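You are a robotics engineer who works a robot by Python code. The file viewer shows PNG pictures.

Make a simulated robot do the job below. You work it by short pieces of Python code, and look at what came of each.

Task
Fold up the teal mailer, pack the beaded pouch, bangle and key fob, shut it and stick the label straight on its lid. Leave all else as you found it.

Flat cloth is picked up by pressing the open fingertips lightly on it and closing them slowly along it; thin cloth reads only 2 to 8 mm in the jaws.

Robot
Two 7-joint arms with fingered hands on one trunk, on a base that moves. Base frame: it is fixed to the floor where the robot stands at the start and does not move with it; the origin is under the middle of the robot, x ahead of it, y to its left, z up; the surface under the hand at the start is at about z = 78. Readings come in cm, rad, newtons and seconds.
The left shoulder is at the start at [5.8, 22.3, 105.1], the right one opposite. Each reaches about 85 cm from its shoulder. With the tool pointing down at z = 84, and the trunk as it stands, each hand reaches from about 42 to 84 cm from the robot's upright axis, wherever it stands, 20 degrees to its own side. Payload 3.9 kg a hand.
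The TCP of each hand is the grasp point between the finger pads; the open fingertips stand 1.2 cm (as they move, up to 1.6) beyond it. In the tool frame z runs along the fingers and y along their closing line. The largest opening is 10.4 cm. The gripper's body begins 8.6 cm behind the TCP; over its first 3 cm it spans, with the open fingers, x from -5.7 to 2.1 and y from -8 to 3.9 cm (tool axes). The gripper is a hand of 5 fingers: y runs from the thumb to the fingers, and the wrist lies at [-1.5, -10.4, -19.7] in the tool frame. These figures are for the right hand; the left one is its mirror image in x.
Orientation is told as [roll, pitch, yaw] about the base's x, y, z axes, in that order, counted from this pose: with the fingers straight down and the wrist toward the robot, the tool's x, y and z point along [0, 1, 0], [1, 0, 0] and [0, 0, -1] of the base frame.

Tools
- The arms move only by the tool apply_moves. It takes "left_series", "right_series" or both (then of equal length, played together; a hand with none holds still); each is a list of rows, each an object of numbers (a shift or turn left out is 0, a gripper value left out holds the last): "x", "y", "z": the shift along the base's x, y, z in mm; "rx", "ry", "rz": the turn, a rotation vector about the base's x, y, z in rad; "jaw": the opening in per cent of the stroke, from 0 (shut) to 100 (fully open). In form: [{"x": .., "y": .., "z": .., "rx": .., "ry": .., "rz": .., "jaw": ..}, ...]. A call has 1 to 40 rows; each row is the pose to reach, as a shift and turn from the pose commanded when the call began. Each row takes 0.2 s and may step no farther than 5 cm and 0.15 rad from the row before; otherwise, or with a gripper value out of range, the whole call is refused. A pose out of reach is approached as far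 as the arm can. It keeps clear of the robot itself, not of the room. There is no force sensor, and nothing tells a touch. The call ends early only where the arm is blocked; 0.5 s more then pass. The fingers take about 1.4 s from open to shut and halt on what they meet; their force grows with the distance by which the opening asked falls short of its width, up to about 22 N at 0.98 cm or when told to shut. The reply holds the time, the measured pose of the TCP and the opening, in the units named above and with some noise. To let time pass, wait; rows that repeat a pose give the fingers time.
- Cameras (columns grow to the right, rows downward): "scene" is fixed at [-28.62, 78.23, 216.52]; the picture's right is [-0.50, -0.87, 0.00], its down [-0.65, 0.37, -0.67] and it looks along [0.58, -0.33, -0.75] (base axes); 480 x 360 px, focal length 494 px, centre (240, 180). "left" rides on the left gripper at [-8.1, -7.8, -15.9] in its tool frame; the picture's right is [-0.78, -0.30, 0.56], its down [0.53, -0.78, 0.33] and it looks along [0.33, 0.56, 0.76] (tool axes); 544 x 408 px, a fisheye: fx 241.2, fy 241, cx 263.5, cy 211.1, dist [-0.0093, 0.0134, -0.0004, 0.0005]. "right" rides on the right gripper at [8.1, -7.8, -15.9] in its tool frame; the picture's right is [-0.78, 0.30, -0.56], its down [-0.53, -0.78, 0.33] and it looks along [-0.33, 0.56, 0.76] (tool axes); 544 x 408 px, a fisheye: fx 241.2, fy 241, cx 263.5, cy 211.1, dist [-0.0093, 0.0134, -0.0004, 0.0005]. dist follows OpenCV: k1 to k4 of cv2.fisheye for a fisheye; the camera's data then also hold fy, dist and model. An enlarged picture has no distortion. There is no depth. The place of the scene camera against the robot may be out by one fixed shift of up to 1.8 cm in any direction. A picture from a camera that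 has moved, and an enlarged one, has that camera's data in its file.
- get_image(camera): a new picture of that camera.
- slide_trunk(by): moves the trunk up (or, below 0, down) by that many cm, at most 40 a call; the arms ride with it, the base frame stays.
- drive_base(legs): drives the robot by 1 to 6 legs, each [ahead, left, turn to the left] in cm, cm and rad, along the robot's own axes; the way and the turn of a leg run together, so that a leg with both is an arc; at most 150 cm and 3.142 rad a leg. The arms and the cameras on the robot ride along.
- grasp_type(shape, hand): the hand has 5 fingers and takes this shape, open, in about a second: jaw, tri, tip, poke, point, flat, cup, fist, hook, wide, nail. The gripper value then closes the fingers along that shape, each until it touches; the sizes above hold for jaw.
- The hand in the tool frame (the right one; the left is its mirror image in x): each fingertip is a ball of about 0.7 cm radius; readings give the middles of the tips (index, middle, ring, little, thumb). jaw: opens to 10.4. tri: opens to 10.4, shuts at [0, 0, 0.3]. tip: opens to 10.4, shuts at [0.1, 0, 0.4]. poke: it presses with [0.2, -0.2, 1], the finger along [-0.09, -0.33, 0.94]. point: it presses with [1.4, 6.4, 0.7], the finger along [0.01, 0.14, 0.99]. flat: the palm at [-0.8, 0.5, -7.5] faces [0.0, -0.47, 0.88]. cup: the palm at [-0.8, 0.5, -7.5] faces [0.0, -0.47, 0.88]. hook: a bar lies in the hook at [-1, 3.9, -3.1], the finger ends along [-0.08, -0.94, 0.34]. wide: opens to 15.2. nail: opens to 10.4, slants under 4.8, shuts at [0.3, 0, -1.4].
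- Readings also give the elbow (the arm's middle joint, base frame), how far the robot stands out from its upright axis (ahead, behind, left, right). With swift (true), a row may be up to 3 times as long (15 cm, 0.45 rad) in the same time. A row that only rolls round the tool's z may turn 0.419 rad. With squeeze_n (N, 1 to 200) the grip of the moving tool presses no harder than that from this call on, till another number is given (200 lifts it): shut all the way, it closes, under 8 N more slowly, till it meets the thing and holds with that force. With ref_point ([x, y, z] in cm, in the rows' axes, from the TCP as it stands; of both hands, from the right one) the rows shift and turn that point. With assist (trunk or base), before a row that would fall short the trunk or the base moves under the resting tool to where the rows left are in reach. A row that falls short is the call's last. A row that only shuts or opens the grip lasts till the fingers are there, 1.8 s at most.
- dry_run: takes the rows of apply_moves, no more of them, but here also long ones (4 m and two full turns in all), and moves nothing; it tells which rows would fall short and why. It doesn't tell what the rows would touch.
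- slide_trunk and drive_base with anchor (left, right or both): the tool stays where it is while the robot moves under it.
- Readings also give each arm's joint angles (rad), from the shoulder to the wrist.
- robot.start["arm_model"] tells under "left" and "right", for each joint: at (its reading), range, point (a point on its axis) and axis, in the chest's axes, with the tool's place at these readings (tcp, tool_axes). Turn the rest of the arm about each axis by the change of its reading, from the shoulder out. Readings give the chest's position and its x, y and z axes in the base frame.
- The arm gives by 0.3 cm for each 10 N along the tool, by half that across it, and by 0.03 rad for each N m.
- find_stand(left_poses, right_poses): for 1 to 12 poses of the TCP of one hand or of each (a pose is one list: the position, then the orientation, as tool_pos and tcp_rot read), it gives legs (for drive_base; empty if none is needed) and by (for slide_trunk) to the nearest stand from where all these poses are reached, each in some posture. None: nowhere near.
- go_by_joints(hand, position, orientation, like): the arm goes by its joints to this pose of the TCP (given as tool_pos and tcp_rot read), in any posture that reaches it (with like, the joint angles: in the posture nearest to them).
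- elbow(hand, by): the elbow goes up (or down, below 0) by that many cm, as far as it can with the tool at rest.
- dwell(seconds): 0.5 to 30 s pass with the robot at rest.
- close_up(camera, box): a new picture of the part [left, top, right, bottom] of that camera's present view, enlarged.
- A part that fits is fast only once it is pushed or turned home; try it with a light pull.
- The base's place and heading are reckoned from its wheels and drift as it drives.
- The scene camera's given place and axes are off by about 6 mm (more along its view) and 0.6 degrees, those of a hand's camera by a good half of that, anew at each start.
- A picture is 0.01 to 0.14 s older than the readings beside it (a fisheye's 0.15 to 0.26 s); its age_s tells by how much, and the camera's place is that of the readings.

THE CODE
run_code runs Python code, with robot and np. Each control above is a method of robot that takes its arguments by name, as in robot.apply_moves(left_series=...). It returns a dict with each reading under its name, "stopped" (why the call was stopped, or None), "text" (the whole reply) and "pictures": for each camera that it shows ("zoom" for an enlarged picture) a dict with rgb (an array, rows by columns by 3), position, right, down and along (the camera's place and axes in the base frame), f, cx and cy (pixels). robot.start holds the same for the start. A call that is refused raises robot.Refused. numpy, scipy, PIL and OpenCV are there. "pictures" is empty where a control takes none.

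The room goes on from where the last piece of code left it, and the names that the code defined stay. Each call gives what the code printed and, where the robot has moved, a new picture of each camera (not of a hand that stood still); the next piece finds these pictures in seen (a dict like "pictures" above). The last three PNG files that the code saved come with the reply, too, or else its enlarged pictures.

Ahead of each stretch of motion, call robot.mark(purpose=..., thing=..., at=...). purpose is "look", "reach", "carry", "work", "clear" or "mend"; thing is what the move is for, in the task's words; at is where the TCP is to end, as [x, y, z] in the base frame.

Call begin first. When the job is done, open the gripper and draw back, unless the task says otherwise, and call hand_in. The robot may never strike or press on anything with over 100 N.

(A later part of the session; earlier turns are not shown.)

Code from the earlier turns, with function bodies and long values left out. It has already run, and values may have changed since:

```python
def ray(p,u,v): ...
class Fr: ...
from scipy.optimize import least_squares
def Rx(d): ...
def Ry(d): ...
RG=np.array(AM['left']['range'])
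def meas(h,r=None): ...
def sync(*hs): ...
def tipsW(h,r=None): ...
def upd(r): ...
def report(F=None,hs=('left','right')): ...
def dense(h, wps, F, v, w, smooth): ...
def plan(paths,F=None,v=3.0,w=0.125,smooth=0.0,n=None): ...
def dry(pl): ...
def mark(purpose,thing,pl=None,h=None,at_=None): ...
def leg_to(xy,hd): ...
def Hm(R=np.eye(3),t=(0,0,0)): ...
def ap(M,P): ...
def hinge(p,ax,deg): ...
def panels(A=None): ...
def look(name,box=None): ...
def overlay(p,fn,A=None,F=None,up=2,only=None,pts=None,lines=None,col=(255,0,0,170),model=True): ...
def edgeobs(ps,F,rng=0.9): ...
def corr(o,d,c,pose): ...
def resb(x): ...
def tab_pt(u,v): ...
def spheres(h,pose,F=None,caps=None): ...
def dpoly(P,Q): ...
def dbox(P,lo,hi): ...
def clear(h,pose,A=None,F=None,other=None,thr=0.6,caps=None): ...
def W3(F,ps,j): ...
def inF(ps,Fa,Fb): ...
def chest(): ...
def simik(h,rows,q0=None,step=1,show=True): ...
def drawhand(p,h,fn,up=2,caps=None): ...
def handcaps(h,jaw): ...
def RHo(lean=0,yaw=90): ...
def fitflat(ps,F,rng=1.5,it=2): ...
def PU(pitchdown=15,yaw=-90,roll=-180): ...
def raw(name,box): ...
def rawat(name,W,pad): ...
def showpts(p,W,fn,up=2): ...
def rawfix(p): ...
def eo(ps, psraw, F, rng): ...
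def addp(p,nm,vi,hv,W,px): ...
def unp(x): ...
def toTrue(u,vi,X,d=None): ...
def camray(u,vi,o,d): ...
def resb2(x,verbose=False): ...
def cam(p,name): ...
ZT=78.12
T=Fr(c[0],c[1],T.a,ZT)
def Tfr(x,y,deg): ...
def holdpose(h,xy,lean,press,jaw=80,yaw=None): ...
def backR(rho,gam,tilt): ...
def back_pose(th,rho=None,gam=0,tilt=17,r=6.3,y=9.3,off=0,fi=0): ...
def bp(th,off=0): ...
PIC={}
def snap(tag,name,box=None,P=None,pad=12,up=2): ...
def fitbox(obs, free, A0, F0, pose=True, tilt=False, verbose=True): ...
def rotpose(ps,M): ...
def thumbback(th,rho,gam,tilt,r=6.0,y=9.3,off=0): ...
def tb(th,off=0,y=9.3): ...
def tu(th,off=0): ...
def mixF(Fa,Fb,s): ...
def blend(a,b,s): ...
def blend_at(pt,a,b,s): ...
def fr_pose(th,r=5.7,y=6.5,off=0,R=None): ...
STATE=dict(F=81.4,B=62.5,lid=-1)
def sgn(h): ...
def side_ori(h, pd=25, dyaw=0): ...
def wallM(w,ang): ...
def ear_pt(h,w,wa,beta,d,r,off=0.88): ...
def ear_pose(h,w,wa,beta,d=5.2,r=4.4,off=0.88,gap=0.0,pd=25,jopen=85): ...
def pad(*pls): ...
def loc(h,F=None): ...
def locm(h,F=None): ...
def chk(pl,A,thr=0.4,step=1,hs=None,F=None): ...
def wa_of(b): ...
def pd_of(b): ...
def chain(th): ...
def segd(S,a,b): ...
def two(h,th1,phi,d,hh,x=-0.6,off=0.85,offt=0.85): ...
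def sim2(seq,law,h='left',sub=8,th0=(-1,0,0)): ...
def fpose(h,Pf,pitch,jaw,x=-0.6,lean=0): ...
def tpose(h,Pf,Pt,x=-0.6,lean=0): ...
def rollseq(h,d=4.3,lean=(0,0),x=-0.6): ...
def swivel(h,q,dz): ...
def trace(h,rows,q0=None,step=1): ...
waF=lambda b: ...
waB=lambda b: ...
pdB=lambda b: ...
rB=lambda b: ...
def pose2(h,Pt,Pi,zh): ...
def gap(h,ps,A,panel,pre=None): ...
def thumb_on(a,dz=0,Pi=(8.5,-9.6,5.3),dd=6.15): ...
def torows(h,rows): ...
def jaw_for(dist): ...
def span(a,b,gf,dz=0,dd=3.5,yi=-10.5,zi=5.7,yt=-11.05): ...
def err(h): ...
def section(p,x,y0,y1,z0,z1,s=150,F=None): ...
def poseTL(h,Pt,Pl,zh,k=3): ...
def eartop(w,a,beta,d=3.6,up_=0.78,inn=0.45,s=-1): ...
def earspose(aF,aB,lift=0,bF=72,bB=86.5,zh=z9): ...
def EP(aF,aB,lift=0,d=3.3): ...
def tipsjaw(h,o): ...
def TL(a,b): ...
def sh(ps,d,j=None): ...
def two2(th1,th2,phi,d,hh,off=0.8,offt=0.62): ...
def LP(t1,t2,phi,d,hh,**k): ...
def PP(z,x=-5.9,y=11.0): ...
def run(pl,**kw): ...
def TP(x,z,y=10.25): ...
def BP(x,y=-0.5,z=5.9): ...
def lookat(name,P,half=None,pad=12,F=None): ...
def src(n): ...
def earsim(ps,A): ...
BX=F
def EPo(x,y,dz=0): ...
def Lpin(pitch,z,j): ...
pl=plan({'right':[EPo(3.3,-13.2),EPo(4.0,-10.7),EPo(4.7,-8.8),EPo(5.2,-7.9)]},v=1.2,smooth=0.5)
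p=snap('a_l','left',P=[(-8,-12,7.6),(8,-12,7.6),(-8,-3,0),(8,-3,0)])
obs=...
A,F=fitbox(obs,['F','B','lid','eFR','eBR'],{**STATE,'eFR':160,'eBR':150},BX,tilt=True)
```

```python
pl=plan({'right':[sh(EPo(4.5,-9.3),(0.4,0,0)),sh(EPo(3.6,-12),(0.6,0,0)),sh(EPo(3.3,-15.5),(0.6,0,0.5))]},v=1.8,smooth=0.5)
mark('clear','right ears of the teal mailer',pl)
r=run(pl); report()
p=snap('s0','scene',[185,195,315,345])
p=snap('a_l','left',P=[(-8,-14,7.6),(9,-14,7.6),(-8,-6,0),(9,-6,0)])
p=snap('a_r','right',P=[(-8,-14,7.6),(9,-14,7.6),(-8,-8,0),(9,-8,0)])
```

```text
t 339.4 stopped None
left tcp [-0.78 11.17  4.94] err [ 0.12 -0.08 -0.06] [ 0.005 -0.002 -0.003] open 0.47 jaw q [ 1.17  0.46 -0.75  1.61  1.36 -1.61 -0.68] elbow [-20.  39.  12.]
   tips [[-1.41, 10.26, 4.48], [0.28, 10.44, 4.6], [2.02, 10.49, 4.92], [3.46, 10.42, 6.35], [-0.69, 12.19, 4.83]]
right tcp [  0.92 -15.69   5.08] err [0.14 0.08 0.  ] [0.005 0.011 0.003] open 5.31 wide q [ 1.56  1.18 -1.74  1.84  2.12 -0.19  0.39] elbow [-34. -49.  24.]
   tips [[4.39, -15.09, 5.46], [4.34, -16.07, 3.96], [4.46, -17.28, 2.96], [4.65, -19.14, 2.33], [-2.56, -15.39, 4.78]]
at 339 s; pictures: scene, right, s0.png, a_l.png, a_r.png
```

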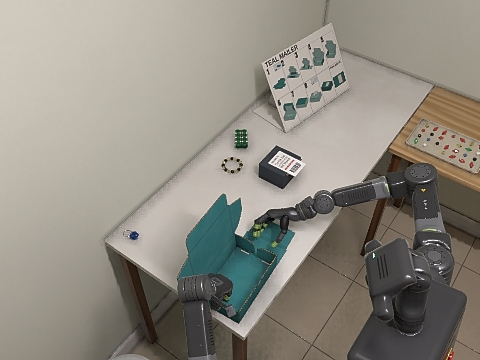

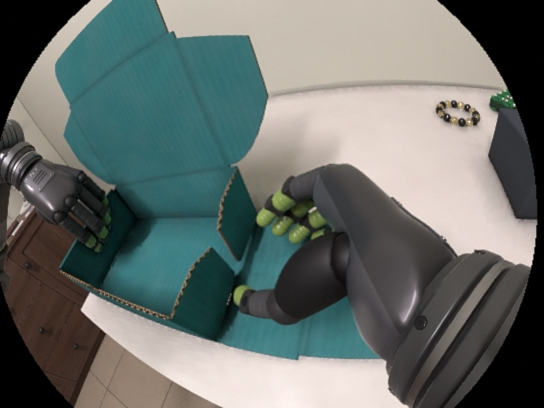

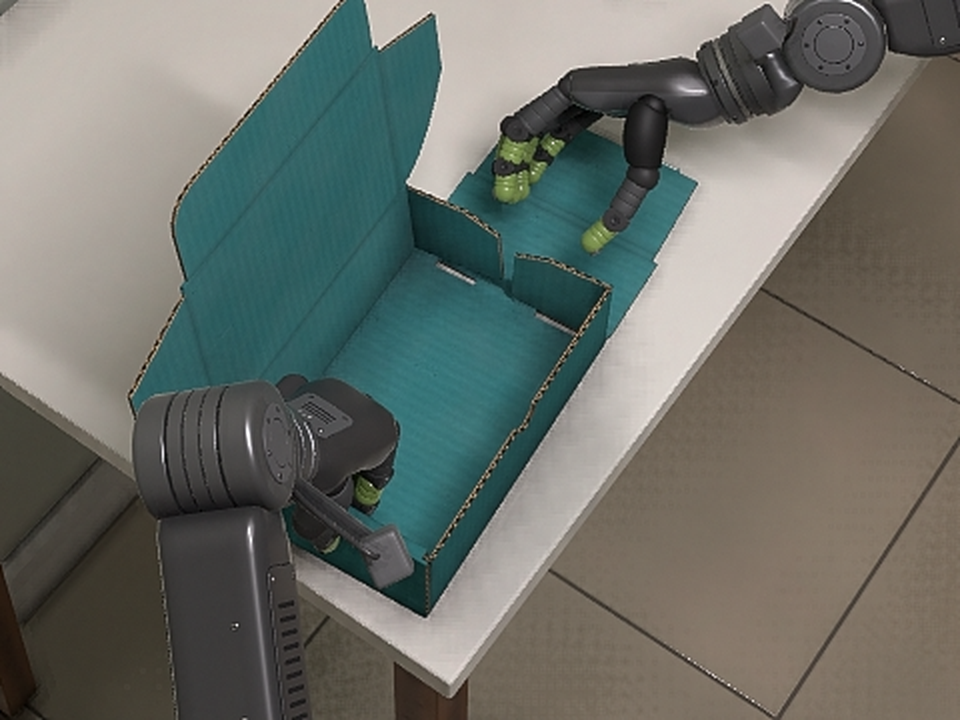

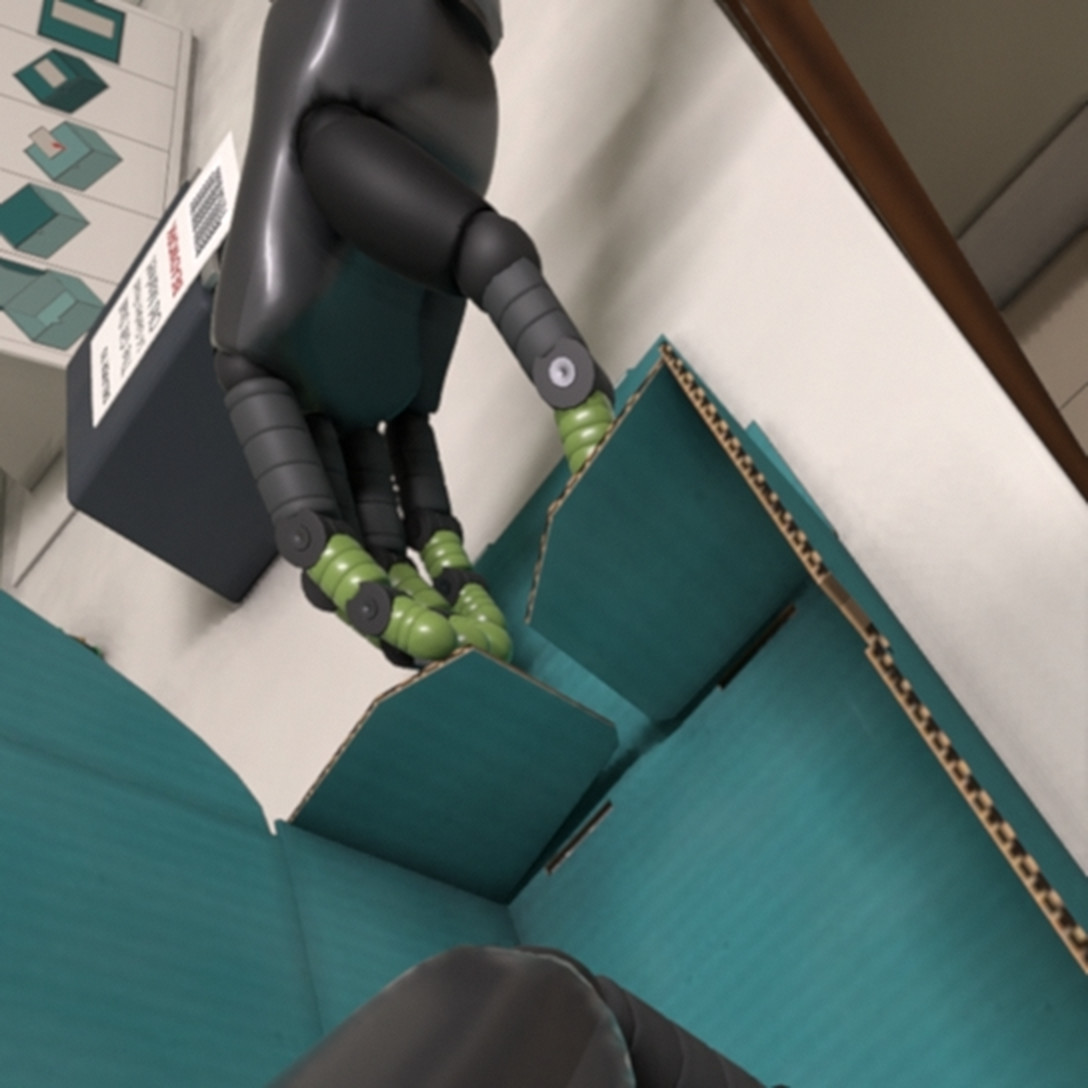

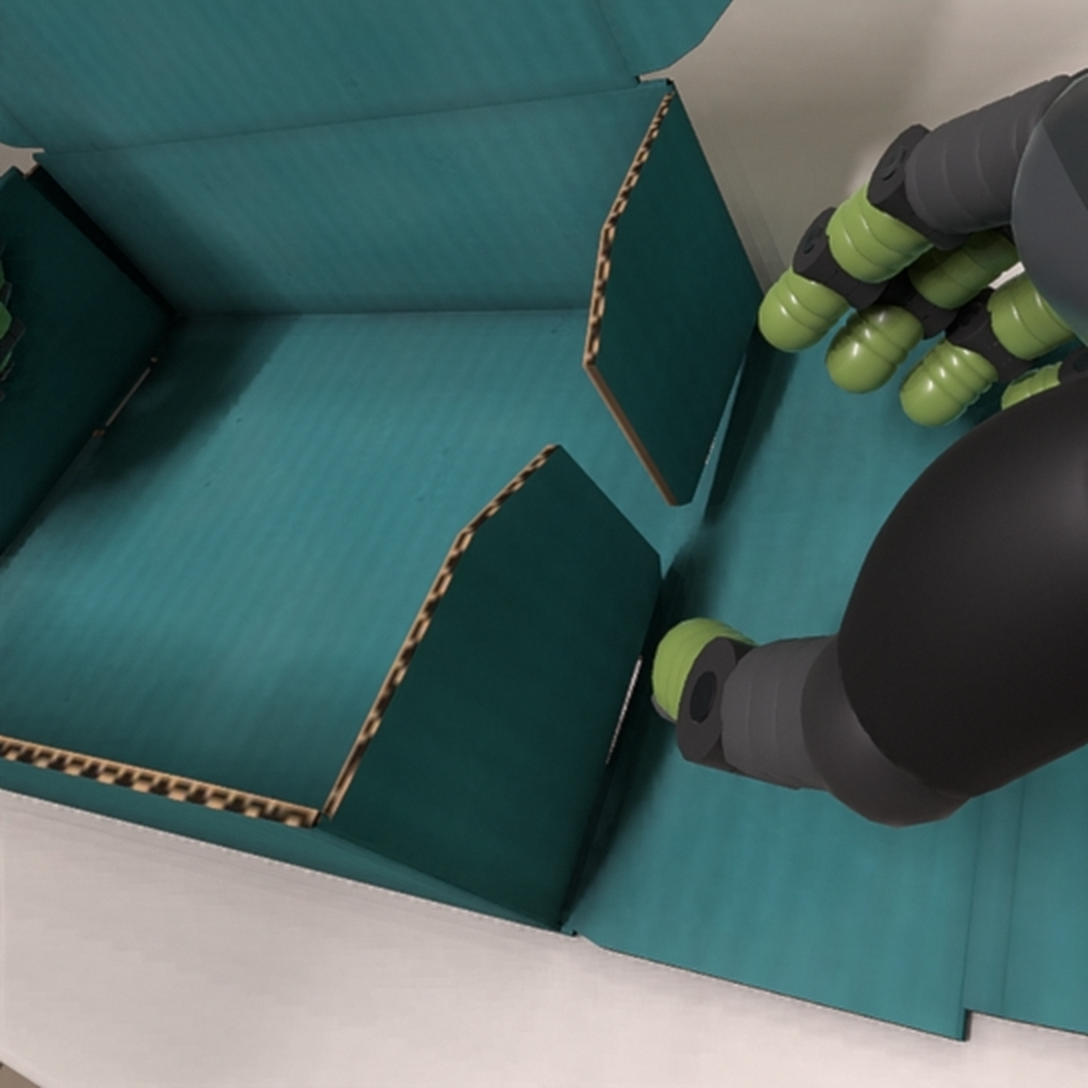

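```python
obs=[('s0','oL',0,425,617),('s0','oL',3,427,562),('s0','F',6,609,288),('s0','B',3,407,188),('s0','iR',11,697,183),('s0','oR',3,657,265),('s0','oR',2,468,173),
('s0','eFR',3,516,256),('s0','eFR',2,514,297),('s0','eBR',3,499,236),('s0','eBR',2,502,279),('s0','dR',5,433,14),('s0','dR',4,440,66),('s0','dL',5,130,392),('s0','lid',2,184,284),('s0','lid',3,376,49),
('a_l','F',6,664,345),('a_l','eFR',3,528,622),('a_l','eFR',2,652,719),('a_l','eBR',3,466,648),('a_l','eBR',2,612,724),('a_l','B',3,284,822),('a_l','B',0,508,903),
('a_r','F',6,322,818),('a_r','eFR',3,555,447),('a_r','eFR',2,660,557),('a_r','eBR',3,589,365),('a_r','eBR',2,676,503),('a_r','B',3,671,83),('a_r','oR',3,966,1038),('a_r','oR',0,570,934)]
A,F=fitbox(obs,['F','B','lid','eFR','eBR'],{**STATE,'eFR':90,'eBR':90},BX,tilt=True)
print(BX.l(F.o).round(2))
overlay(PIC['a_r'],'s0o.png',A,F); None
```

```text
s0 oL 0 0.2;  s0 oL 3 0.11;  s0 F 6 0.27;  s0 B 3 0.43;  s0 iR 11 0.24;  s0 oR 3 0.12;  s0 oR 2 0.15;  s0 eFR 3 0.17;  s0 eFR 2 0.36;  s0 eBR 3 0.11;  s0 eBR 2 0.2;  s0 dR 5 0.18;  s0 dR 4 0.03;  s0 dL 5 0.19;  s0 lid 2 0.14;  s0 lid 3 0.31;  a_l F 6 0.22;  a_l eFR 3 0.14;  a_l eFR 2 0.2;  a_l eBR 3 0.18;  a_l eBR 2 0.25;  a_l B 3 0.2;  a_l B 0 0.37;  a_r F 6 0.0;  a_r eFR 3 0.07;  a_r eFR 2 0.17;  a_r eBR 3 0.06;  a_r eBR 2 0.09;  a_r B 3 0.19;  a_r oR 3 0.33;  a_r oR 0 0.09;
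pose in T [ 12.26 -13.54  -0.16] 4.4 tilt [ 0.7 -0.2] {'F': np.float64(88.6), 'B': np.float64(84.2), 'lid': np.float64(0.3), 'eFR': np.float64(90.7), 'eBR': np.float64(87.5)}
[ 0.7   0.03 -0.1 ]
at 339 s; pictures: s0o.png
```

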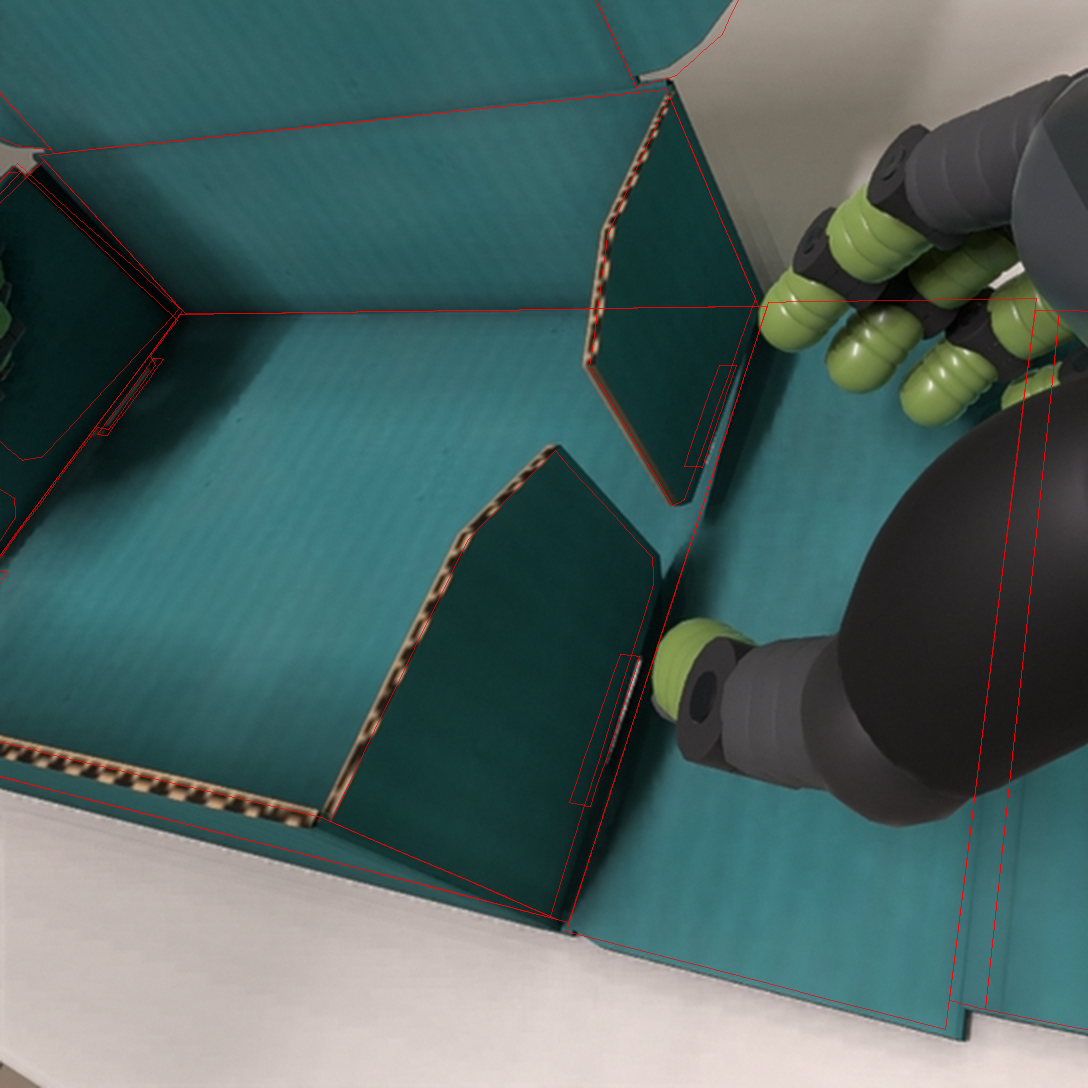

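```python
A,F=fitbox(obs,['F','B','lid','eFR','eBR'],{**STATE,'eFR':90,'eBR':90},BX,tilt=False,verbose=False)
BX=F; STATE.update(A); STATE['lid']=0
def RP(t1,t2,phi,d,hh,**k): return tpose('right',*two2(t1,t2,phi,d,hh,**k),x=-0.75,lean=2)[0]
def RF_(y,z,pi,j): return fpose('right',np.array([y,z]),pi,j,-0.75,2)
seqR=[RF_(23.8,0.0,50,42),RF_(23.0,3.5,52,42),RF_(22.0,6.3,55,42),RF_(20.3,7.9,59,46),RF_(18.0,9.6,62,50),RF_(15.3,10.8,64,54),RF_(12.5,11.2,62,55),RF_(10.0,10.9,56,55),RF_(8.5,10.5,50,55)]
seqR+=[RP(90.5,40,75,4.3,5),RP(90.5,50,90,4.4,5),RP(90.5,55,105,4.5,4.8),RP(90.5,60,120,4.6,4.5),RP(90.5,65,135,4.7,4.2),RP(90.5,68,150,4.8,3.8),RP(90.5,68,165,4.9,3.4),RP(90.5,70,178,5.0,3.0)]
for law in ('lin','sat'):
    out=sim2(seqR,law,'right',sub=5)
    for ps,(th,C,con) in zip(seqR,out):
        A2={**STATE,'oR':th[0],'sR':th[1],'iR':th[2]}
        c=[x for x in clear('right',W3(BX,ps,ps[2]),A2,thr=0.8) if x[:2] not in('oR','iR')]
        print(law,th.round(0),round(ps[2]),con,c)
```

```text
pose in T [ 12.23 -13.56  -0.07] 4.3 tilt [ 0. -0.] {'F': np.float64(89.3), 'B': np.float64(84.9), 'lid': np.float64(-0.3), 'eFR': np.float64(90.7), 'eBR': np.float64(87.5)}
lin [-4. -1. -1.] 42 [] ['table:t0 -2.4', 'apron:td -3.3', 'disp:wrist 0.5']
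lin [ 0. -0. -0.] 42 [] ['table:td -1.9', 'apron:td 0.1', 'disp:wrist 0.6']
lin [7. 3. 3.] 42 [] ['table:td 0.7', 'disp:wrist 0.6']
lin [12.  5.  5.] 46 [] ['disp:wrist 0.7']
lin [22.  8.  7.] 50 ['i:td@2.3'] []
lin [38.  7.  2.] 54 ['i:td@0.2'] ['sR:td 0.0']
lin [55. -8. -8.] 55 ['o:td@6.4', 'i:palm0@7.2'] ['sR:td 0.3']
lin [ 79. -21. -25.] 55 ['i:t0@7.2', 'i:palm0@7.2'] []
lin [ 89. -24. -28.] 55 ['i:t0@7.2', 'i:palm0@7.2'] []
lin [ 94.  -1. -53.] 51 ['i:t0@7.2', 'i:palm0@7.2'] ['eFR:td -0.0']
lin [ 95.  29. -75.] 48 ['i:t0@7.2', 'i:palm0@7.2'] ['eFR:td 0.0']
lin [ 97.  50. -92.] 45 ['i:t0@7.2', 'i:palm0@7.2'] ['eFR:td 0.0']
lin [  97.   67. -106.] 41 ['i:t0@7.1', 'i:palm0@7.2'] ['eFR:td 0.0']
lin [  98.   82. -118.] 35 ['i:t0@6.7', 'i:palm0@7.2'] ['eFR:td 0.0']
lin [ 100.  103. -137.] 27 ['i:t0@6.4', 'i:palm0@7.2'] ['eFR:td 0.0']
lin [  96.   94. -125.] 17 ['i:t0@4.9', 'i:palm0@7.2'] ['eFR:td 0.0']
lin [  96.   70. -103.] 7 ['i:t0@4.4', 'i:palm0@7.2'] ['eFR:td 0.1']
sat [-4. -1. -1.] 42 ['i:f0d@4.3'] ['table:t0 -2.4', 'apron:td -3.3', 'disp:wrist 0.5']
sat [-0.  0.  0.] 42 [] ['table:td -1.9', 'apron:td 0.1', 'disp:wrist 0.6']
sat [7. 3. 3.] 42 ['i:td@6.8'] ['table:td 0.7', 'disp:wrist 0.6']
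sat [13.  4.  4.] 46 ['i:t1@7.2'] ['disp:wrist 0.7']
sat [24.  3.  2.] 50 ['i:td@2.4'] []
sat [38.  1.  0.] 54 ['i:td@0.3'] ['sR:td 0.0']
sat [55. -8. -8.] 55 ['o:td@6.4', 'i:palm0@7.2'] ['sR:td 0.3']
sat [ 78. -19. -27.] 55 ['i:t0@7.2', 'i:palm0@7.2'] []
sat [ 88. -21. -32.] 55 ['i:t0@7.2', 'i:palm0@7.2'] []
sat [ 94.   0. -54.] 51 ['i:t0@7.2', 'i:palm0@7.2'] ['eFR:td -0.0']
sat [ 95.  26. -72.] 48 ['i:t0@7.2', 'i:palm0@7.2'] ['eFR:td 0.0']
sat [ 97.  49. -91.] 45 ['i:t0@7.2', 'i:palm0@7.2'] ['eFR:td 0.0']
sat [  98.   67. -106.] 41 ['i:t0@7.1', 'i:palm0@7.2'] ['eFR:td 0.0']
sat [  98.   85. -120.] 35 ['i:t0@6.7', 'i:palm0@7.2'] ['eFR:td 0.0']
sat [  99.  112. -145.] 27 ['i:t0@6.5', 'i:palm0@7.2'] ['eFR:td 0.0']
sat [  96.  102. -133.] 17 ['i:t0@5.0', 'i:palm0@7.2'] ['eFR:td 0.0']
sat [  95.   72. -105.] 7 ['o:td@2.9', 'i:t0@4.4', 'i:palm0@7.2'] ['eFR:td 0.1']
at 339 s; pictures: none, as the robot has not moved
```

```python
seqR=[RF_(23.8,-4.2,42,42),RF_(23.8,-1.0,46,42),RF_(23.0,3.0,50,42)]+seqR[2:]
for law in ('lin','sat'):
    out=sim2(seqR,law,'right',sub=6)
    for ps,(th,C,con) in zip(seqR,out):
        A2={**STATE,'oR':th[0],'sR':th[1],'iR':th[2]}
        c=[x for x in clear('right',W3(BX,ps,ps[2]),A2,thr=0.8) if x[:2] not in('oR','iR','ap','di')]
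        print(law,th.round(0),round(ps[2]),con,c)
```

```text
lin [3. 2. 2.] 42 [] ['table:wrist -3.1']
lin [11.  5.  5.] 42 [] ['table:t0 -2.7']
lin [20. 11. 10.] 42 ['i:f1p@7.2'] ['table:td -1.8']
lin [27. 14. 13.] 42 ['i:f1m@6.1'] ['table:td 0.7']
lin [36. 15. 13.] 46 ['i:f0d@3.8'] []
lin [47. 20. 17.] 50 ['i:f0d@3.7'] []
lin [55. 28. 25.] 54 ['i:f0d@4.0'] []
lin [55. 41. 38.] 55 ['i:f0d@5.5'] ['sR:td 0.3']
lin [72. 40. 36.] 55 ['o:td@5.4', 'i:f0d@4.9'] []
lin [81. 39. 36.] 55 ['o:td@5.1', 'i:f0d@4.6'] []
lin [92. 39. 35.] 51 ['o:td@4.9', 'i:f0d@4.2'] ['eFR:td -0.0']
lin [92. 47. 43.] 48 ['o:td@4.9', 'i:f0d@4.3'] ['eFR:td 0.0']
lin [92. 55. 50.] 45 ['o:td@4.7', 'i:f0d@4.3'] ['eFR:td 0.0']
lin [92. 62. 58.] 41 ['o:td@4.4', 'i:f0d@4.4'] ['eFR:td 0.0']
lin [92. 70. 66.] 35 ['o:td@4.1', 'i:f0d@4.5'] ['eFR:td 0.0']
lin [92. 77. 74.] 27 ['o:td@3.7', 'i:f0d@4.6'] ['eFR:td 0.0']
lin [92. 84. 83.] 17 ['o:td@3.3', 'i:f0d@4.7'] ['eFR:td 0.0', 'sR:t1 0.8']
lin [91. 90. 90.] 7 ['o:td@2.9', 'i:f0d@4.8'] ['eFR:td 0.1']
sat [2. 3. 3.] 42 ['i:f1p@7.2'] ['table:wrist -3.1']
sat [12.  4.  4.] 42 ['i:f1p@7.2'] ['table:t0 -2.7']
sat [24.  6.  5.] 42 ['i:f1p@7.2'] ['table:td -1.8']
sat [35.  5.  5.] 42 ['i:f1m@5.9'] ['table:td 0.7']
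sat [44.  5.  5.] 46 ['i:f1m@5.7'] []
sat [58.  4.  3.] 50 ['i:f0d@3.5'] []
sat [72.  5.  4.] 54 ['i:f0d@3.4'] []
sat [87.  5.  4.] 55 ['i:f0d@3.2'] []
sat [91. 23. 13.] 55 ['i:f0d@3.1'] []
sat [91. 39. 17.] 55 ['i:f0d@3.6'] []
sat [92. 52. 21.] 51 ['o:td@4.9', 'i:f0d@4.1'] ['eFR:td -0.0']
sat [92. 64. 24.] 48 ['o:td@4.9', 'i:f0d@4.2'] ['eFR:td 0.0']
sat [92. 75. 28.] 45 ['o:td@4.7', 'i:f0d@4.2'] ['eFR:td 0.0']
sat [92. 86. 33.] 41 ['o:td@4.4', 'i:f0d@4.3'] ['eFR:td 0.0']
sat [92. 94. 39.] 35 ['o:td@4.1', 'i:f0d@4.4'] ['eFR:td 0.0']
sat [92. 99. 50.] 27 ['o:td@3.7', 'i:f0d@4.5'] ['eFR:td 0.0']
sat [92. 99. 67.] 17 ['o:td@3.3', 'i:f0d@4.6'] ['eFR:td 0.0', 'sR:t1 0.8']
sat [91. 89. 90.] 7 ['o:td@2.9', 'i:f0d@4.8'] ['eFR:td 0.1']
at 339 s; pictures: none, as the robot has not moved
```

```python
def Mtip(al,yw=0):
    return hinge((0,11.25,0),(0,0,1),yw)@hinge((0,11.65,0),(-1,0,0),al)
def Fof(M,F0=None):
    F0=F0 or BX; o=F0.w(M[:3,3]); R=F0.R@M[:3,:3]; F=Fr(o[0],o[1],np.arctan2(R[1,0],R[0,0]),o[2]); F.R=R; return F
YW=-4.5; AL=19
Mn=Mtip(0,YW); BXn=Fof(Mn)
l0=loc('left')
pre=RF_(29.5,6.0,50,42); preB=rotpose(pre,Mn)+(42,)
cr=loc('right')
w1=(np.array([0,-23,7.0]),blend(cr,preB,0.35)[1],48)
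w2=(preB[0]+np.array([0,0.5,2.0]),blend(cr,preB,0.7)[1],44)
plR=plan({'right':[w1,w2,preB]},smooth=1.0)
N=len(plR['right']); n0=5; M_=N+2-n0
us=[0]*n0+list(0.5-0.5*np.cos(np.pi*np.arange(1,M_+1)/M_))
plL={'left':[W3(BX,rotpose(l0,Mtip(AL*u,YW*u)),0) for u in us]}
pl=pad(plR,plL)
print(N,len(pl['left']))
for i,u in enumerate(us):
    c=clear('right',pl['right'][i],STATE,Fof(Mtip(AL*u,YW*u)),thr=1.5)
    print(i,round(AL*u),BX.l(pl['right'][i][0]).round(1),c)
dry(pl); trace('right',pl['right'],step=3); trace('left',pl['left'],step=5)
```

```text
14 16
0 0 [ -0.7 -16.6   5.3] []
1 0 [ -0.5 -18.2   5.7] []
2 0 [ -0.3 -19.8   6.2] []
3 0 [ -0.2 -21.4   6.6] []
4 0 [ -0.3 -23.    6.8] []
5 0 [ -1.  -24.7   6.8] []
6 2 [ -1.9 -26.4   6.6] []
7 3 [ -2.9 -28.2   6.4] []
8 6 [ -3.7 -29.8   6.1] []
9 8 [ -4.3 -30.8   5.8] []
10 11 [ -4.4 -31.1   5.3] []
11 13 [ -4.4 -31.2   4.8] ['table:td 1.5']
12 16 [ -4.4 -31.4   4.3] ['table:td 1.0']
13 17 [ -4.4 -31.4   4. ] ['table:td 0.7']
14 19 [ -4.4 -31.4   4. ] ['table:td 0.7']
15 19 [ -4.4 -31.4   4. ] ['table:td 0.7']
dry 16 every row is in reach
left fingertips at the last pose, as now bent (base frame): [[34.8, 50.1, 82.5], [36.3, 50.8, 82.7], [37.8, 51.6, 83.1], [39.0, 52.5, 84.4], [34.7, 52.1, 82.3]]
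right fingertips at the last pose, as now bent (base frame): [[51.7, 12.8, 84.3], [53.3, 13.5, 84.4], [54.9, 13.9, 84.7], [56.5, 13.7, 85.7], [54.1, 8.9, 79.1]]
0 0.0 [ 1.38  1.2  -1.54  1.82  2.18 -0.25  0.22] el [-38. -47.  22.] wr [-13. -33.  14.] 42.0
3 0.0 [ 0.88  1.13 -0.85  1.59  2.47 -0.63 -0.49] el [-40. -46.  16.] wr [-11. -40.  13.] 47.0
6 0.0 [ 0.69  1.   -0.46  1.35  2.45 -1.08 -0.88] el [-40. -44.  12.] wr [-10. -47.  12.] 52.0
9 0.0 [ 0.72  0.86 -0.24  1.09  2.35 -1.53 -1.2 ] el [-38. -42.  10.] wr [ -9. -52.  10.] 56.0
12 0.0 [ 0.89  0.75 -0.24  0.82  2.23 -1.85 -1.55] el [-33. -40.  10.] wr [ -6. -53.   9.] 59.0
15 0.0 [ 0.92  0.73 -0.25  0.78  2.21 -1.9  -1.62] el [-32. -39.  10.] wr [ -5. -53.   9.] 60.0
0 0.0 [ 1.18  0.48 -0.78  1.61  1.39 -1.59 -0.68] el [-19.  40.  13.] wr [ 0. 20. 26.] 47.0
5 0.0 [ 1.26  0.55 -0.91  1.61  1.49 -1.49 -0.67] el [-18.  42.  15.] wr [ 0. 20. 26.] 47.0
10 0.0 [ 1.2   0.64 -0.88  1.61  1.66 -1.36 -0.83] el [-20.  44.  15.] wr [ 1. 25. 24.] 47.0
15 0.0 [ 1.14  0.68 -0.83  1.57  1.8  -1.31 -0.99] el [-22.  46.  14.] wr [ 2. 28. 22.] 47.0
at 339 s; pictures: scene
```

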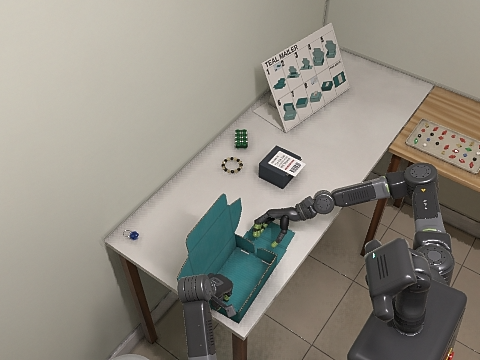

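```python
print(RG.round(2).tolist())
mark('reach','right side wall of the teal mailer',pl,'right')
r=run(pl); report()
p=snap('s0','scene',[185,175,325,345]); overlay(p,'s0o.png',STATE,Fof(Mtip(AL,YW)))
p=snap('a_r','right',[100,100,400,400])
```

```text
[[-1.15, 2.97], [-0.4, 2.57], [-2.57, 2.57], [0.03, 2.51], [-2.86, 2.86], [-2.01, 2.01], [-3.0, 3.0]]
t 343.2 stopped None
left tcp [-0.75 12.8   4.72] err [ 0.08 -0.22 -0.13] [ 0.01  -0.002  0.003] open 0.48 jaw q [ 1.01  0.53 -0.56  1.57  1.6  -1.51 -0.94] elbow [-22.  42.   9.]
   tips [[-1.48, 11.72, 4.47], [0.11, 11.66, 4.58], [2.0, 11.79, 5.11], [3.23, 12.06, 6.4], [-0.7, 13.62, 4.34]]
right tcp [ -4.33 -31.25   4.04] err [0.04 0.18 0.01] [ 0.001  0.006 -0.006] open 4.44 wide q [ 0.95  0.8  -0.44  0.79  2.37 -1.83 -1.66] elbow [-33. -40.  12.]
   tips [[-4.7, -28.94, 5.98], [-3.01, -29.16, 6.06], [-1.42, -29.62, 6.37], [-0.0, -30.65, 7.24], [-4.4, -32.89, 1.63]]
at 343 s; pictures: scene, right, left, s0.png, s0o.png, a_r.png
```

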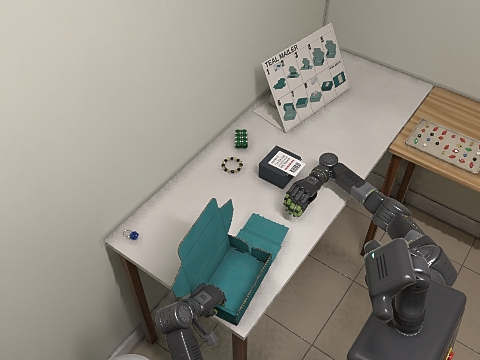

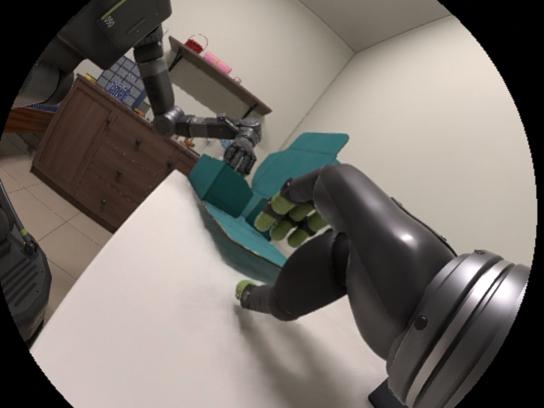

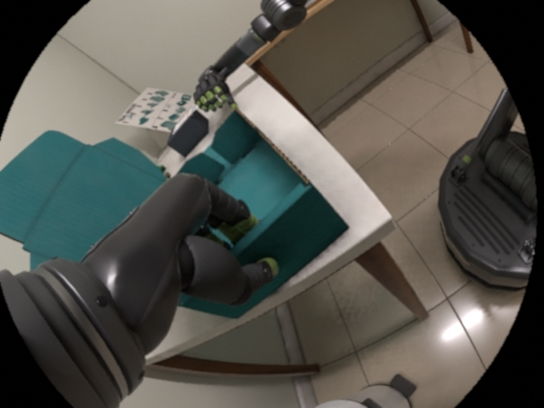

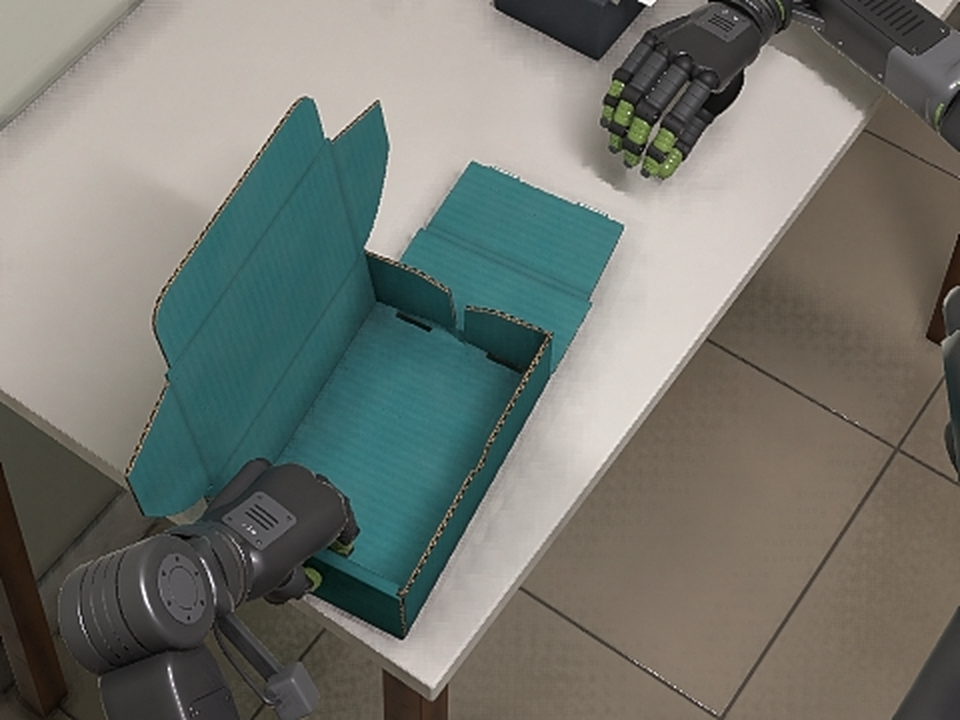

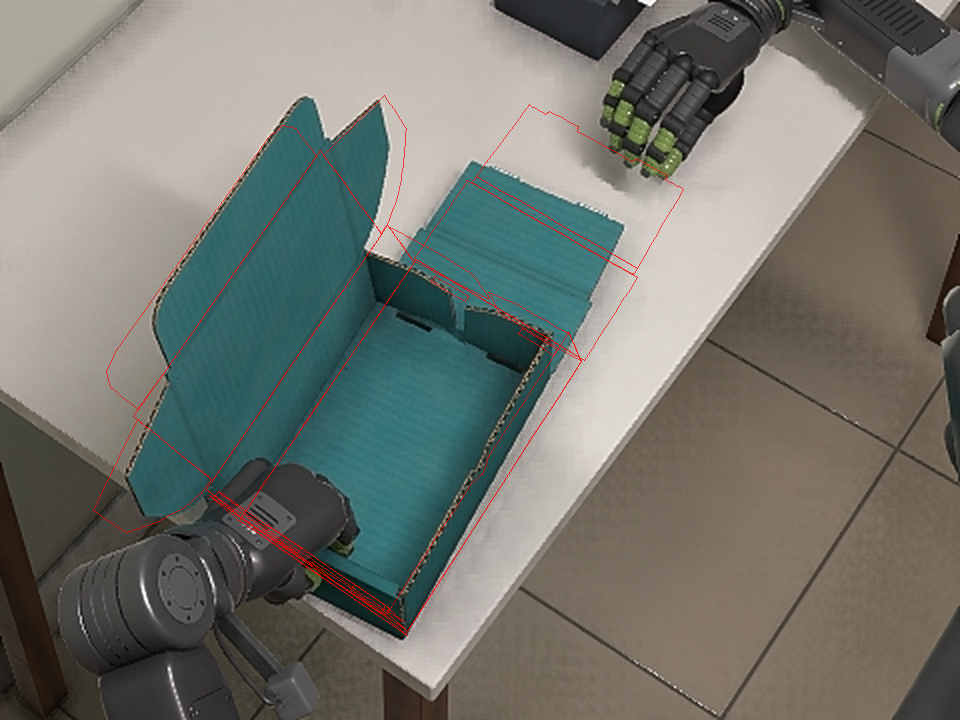

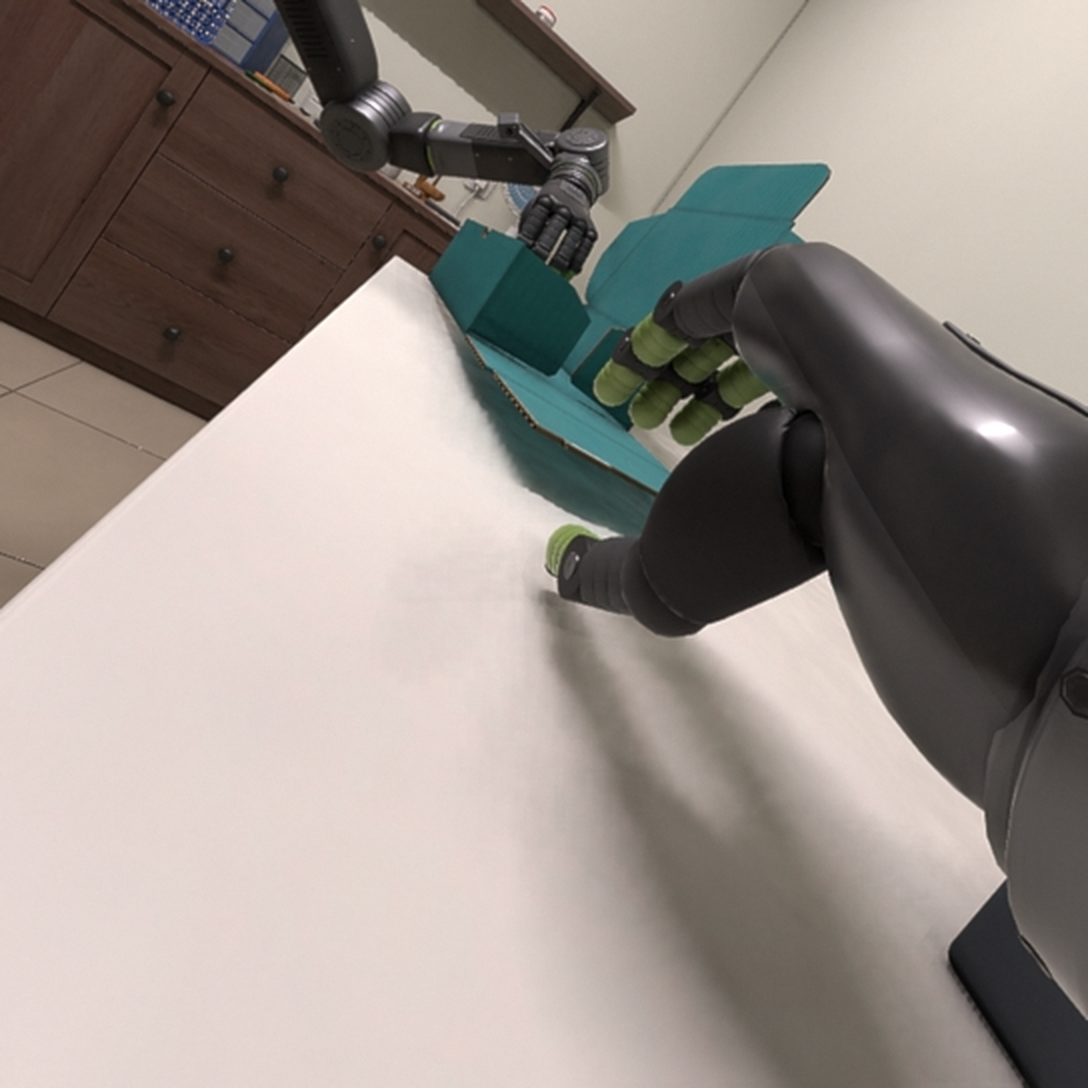

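```python
def fitbox2(obs,free,A0,F0):
    # as fitbox, with a freely tilting box
    def mk(x):
        A=dict(A0); A.update({k:A0.get(k,0)+x[6+i] for i,k in enumerate(free)})
        F=Fr(F0.o[0]+x[0],F0.o[1]+x[1],F0.a+np.radians(x[2]),F0.o[2]+x[3]); F.R=F.R@Rx(x[4])@Ry(x[5]); return A,F
    def rs(x,show=False):
        A,F=mk(x); Q=panels(A); r=[]
        for tag,n,i,u,v in obs:
            p=PIC[tag]; d=ray(p,u/2,v/2); o=p['position']; e=np.cross(F.w(Q[n][i])-o,d); r+=list(e/0.12)
            if show: print(' ',tag,n,i,np.linalg.norm(e).round(2),end=';')
        low=F.w(Q['base'])[:,2].min()-ZT
        return np.r_[r,x[:6]/50,x[6:]/10,(low-0.1)/0.2]
    s=least_squares(rs,np.zeros(6+len(free)),loss='soft_l1',f_scale=2); A,F=mk(s.x); rs(s.x,True)
    print('\npose in T',T.l(F.o).round(2),round(np.degrees(F.a-T.a),1),'tilt',s.x[4:6].round(1),{k:round(A[k],1) for k in free}); return A,F
obs=[('s0','oL',0,403,637),('s0','oL',3,401,598),('s0','F',6,550,335),('s0','B',3,365,251),('s0','iR',11,624,225),('s0','iR',2,471,161),('s0','oR',3,592,302),('s0','oR',2,420,230),
('s0','eFR',3,468,307),('s0','eBR',3,451,290),('s0','dR',5,378,101),('s0','dR',4,389,143),('s0','dL',5,127,475),('s0','dL',4,143,515),('s0','lid',2,169,372),('s0','lid',3,328,141),
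('a_r','iR',11,535,424),('a_r','oR',0,466,333),('a_r','oR',3,494,375),('a_r','F',6,527,244),('a_r','oL',0,430,274),('a_r','F',2,469,220)]
A,F=fitbox2(obs,['F','B','oR','iR'],{**STATE,'oR':0,'iR':0},BX)
Q=panels(A); print(BX.l(F.w(Q['iR'][[0,1,2,11]])).round(1)); print(BX.l(F.w(Q['base'])).round(1))
overlay(PIC['s0'],'s0o.png',A,F); Ftip,Atip=F,A
```

```text
s0 oL 0 0.19;  s0 oL 3 0.21;  s0 F 6 0.26;  s0 B 3 0.22;  s0 iR 11 0.15;  s0 iR 2 0.05;  s0 oR 3 0.18;  s0 oR 2 0.11;  s0 eFR 3 0.21;  s0 eBR 3 0.17;  s0 dR 5 0.11;  s0 dR 4 0.21;  s0 dL 5 0.12;  s0 dL 4 0.03;  s0 lid 2 0.15;  s0 lid 3 0.32;  a_r iR 11 0.15;  a_r oR 0 0.07;  a_r oR 3 0.53;  a_r F 6 0.04;  a_r oL 0 0.32;  a_r F 2 0.12;
pose in T [ 12.81 -12.11   0.63] 7.5 tilt [-3.   0.4] {'F': np.float64(88.1), 'B': np.float64(85.4), 'oR': np.float64(-0.5), 'iR': np.float64(2.8)}
[[ -5.5 -18.4   1.8]
 [  9.  -17.6   1.7]
 [  9.1 -24.6   2.4]
 [ -4.8 -25.3   2.5]]
[[ -6.2 -10.5   1.5]
 [  8.8  -9.7   1.4]
 [  7.5  13.3   0.1]
 [ -7.5  12.5   0.2]]
at 343 s; pictures: s0o.png
```

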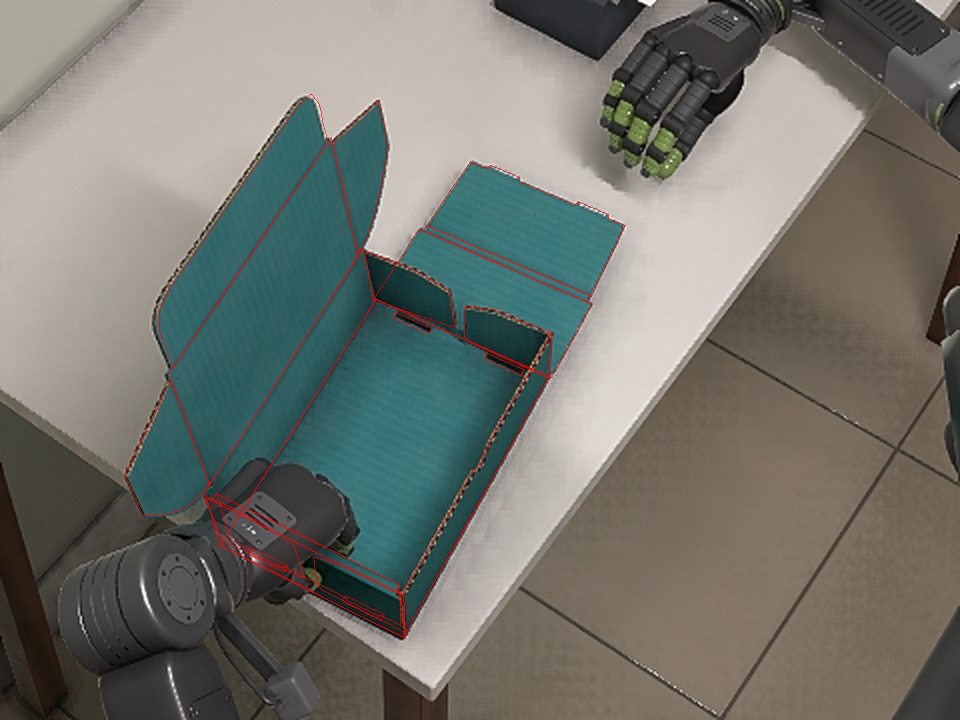

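```python
F0=Fr(*Ftip.o[:2],Ftip.a,BX.o[2])   # level frame under the box
lc=loc('left',F0); print(lc[0].round(2))
us=0.5-0.5*np.cos(np.pi*np.arange(1,9)/8)
pl={'left':[W3(F0,rotpose(lc,hinge((0,0,0),(0,0,1),0)@Mtip(16*u,-8*u)),0) for u in us]}
pl['left']=[(p+F0.R@np.array([0,-0.6,0])*u,R,j) for (p,R,j),u in zip(pl['left'],us)]
dry(pl)
mark('work','teal mailer (tip it to lift its right side panel)',pl)
r=run(pl); report()
p=snap('s0','scene',[185,175,325,345])
p=snap('a_r','right',[100,100,400,400])
```

```text
[-0.85 11.69  4.85]
dry 8 every row is in reach
left fingertips at the last pose, as now bent (base frame): [[34.5, 50.7, 82.6], [36.0, 51.4, 82.7], [37.6, 52.2, 83.2], [38.6, 53.2, 84.4], [34.6, 52.7, 81.9]]
t 345.1 stopped None
left tcp [-0.53 13.64  4.54] err [ 0.09 -0.23 -0.12] [ 0.007 -0.003  0.001] open 0.54 jaw q [ 0.93  0.5  -0.43  1.4   1.83 -1.56 -1.27] elbow [-23.  41.   7.]
   tips [[-0.97, 12.52, 4.66], [0.3, 12.45, 4.86], [1.94, 12.53, 5.2], [3.5, 12.74, 6.32], [-0.3, 14.25, 4.01]]
right tcp [ -4.33 -31.25   4.06] err [0.04 0.18 0.03] [ 0.001  0.006 -0.006] open 4.44 wide q [ 0.95  0.8  -0.44  0.79  2.37 -1.83 -1.66] elbow [-33. -40.  12.]
   tips [[-4.7, -28.94, 6.0], [-3.01, -29.16, 6.08], [-1.42, -29.62, 6.39], [-0.0, -30.65, 7.26], [-4.4, -32.89, 1.65]]
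at 345 s; pictures: scene, left, s0.png, a_r.png
```

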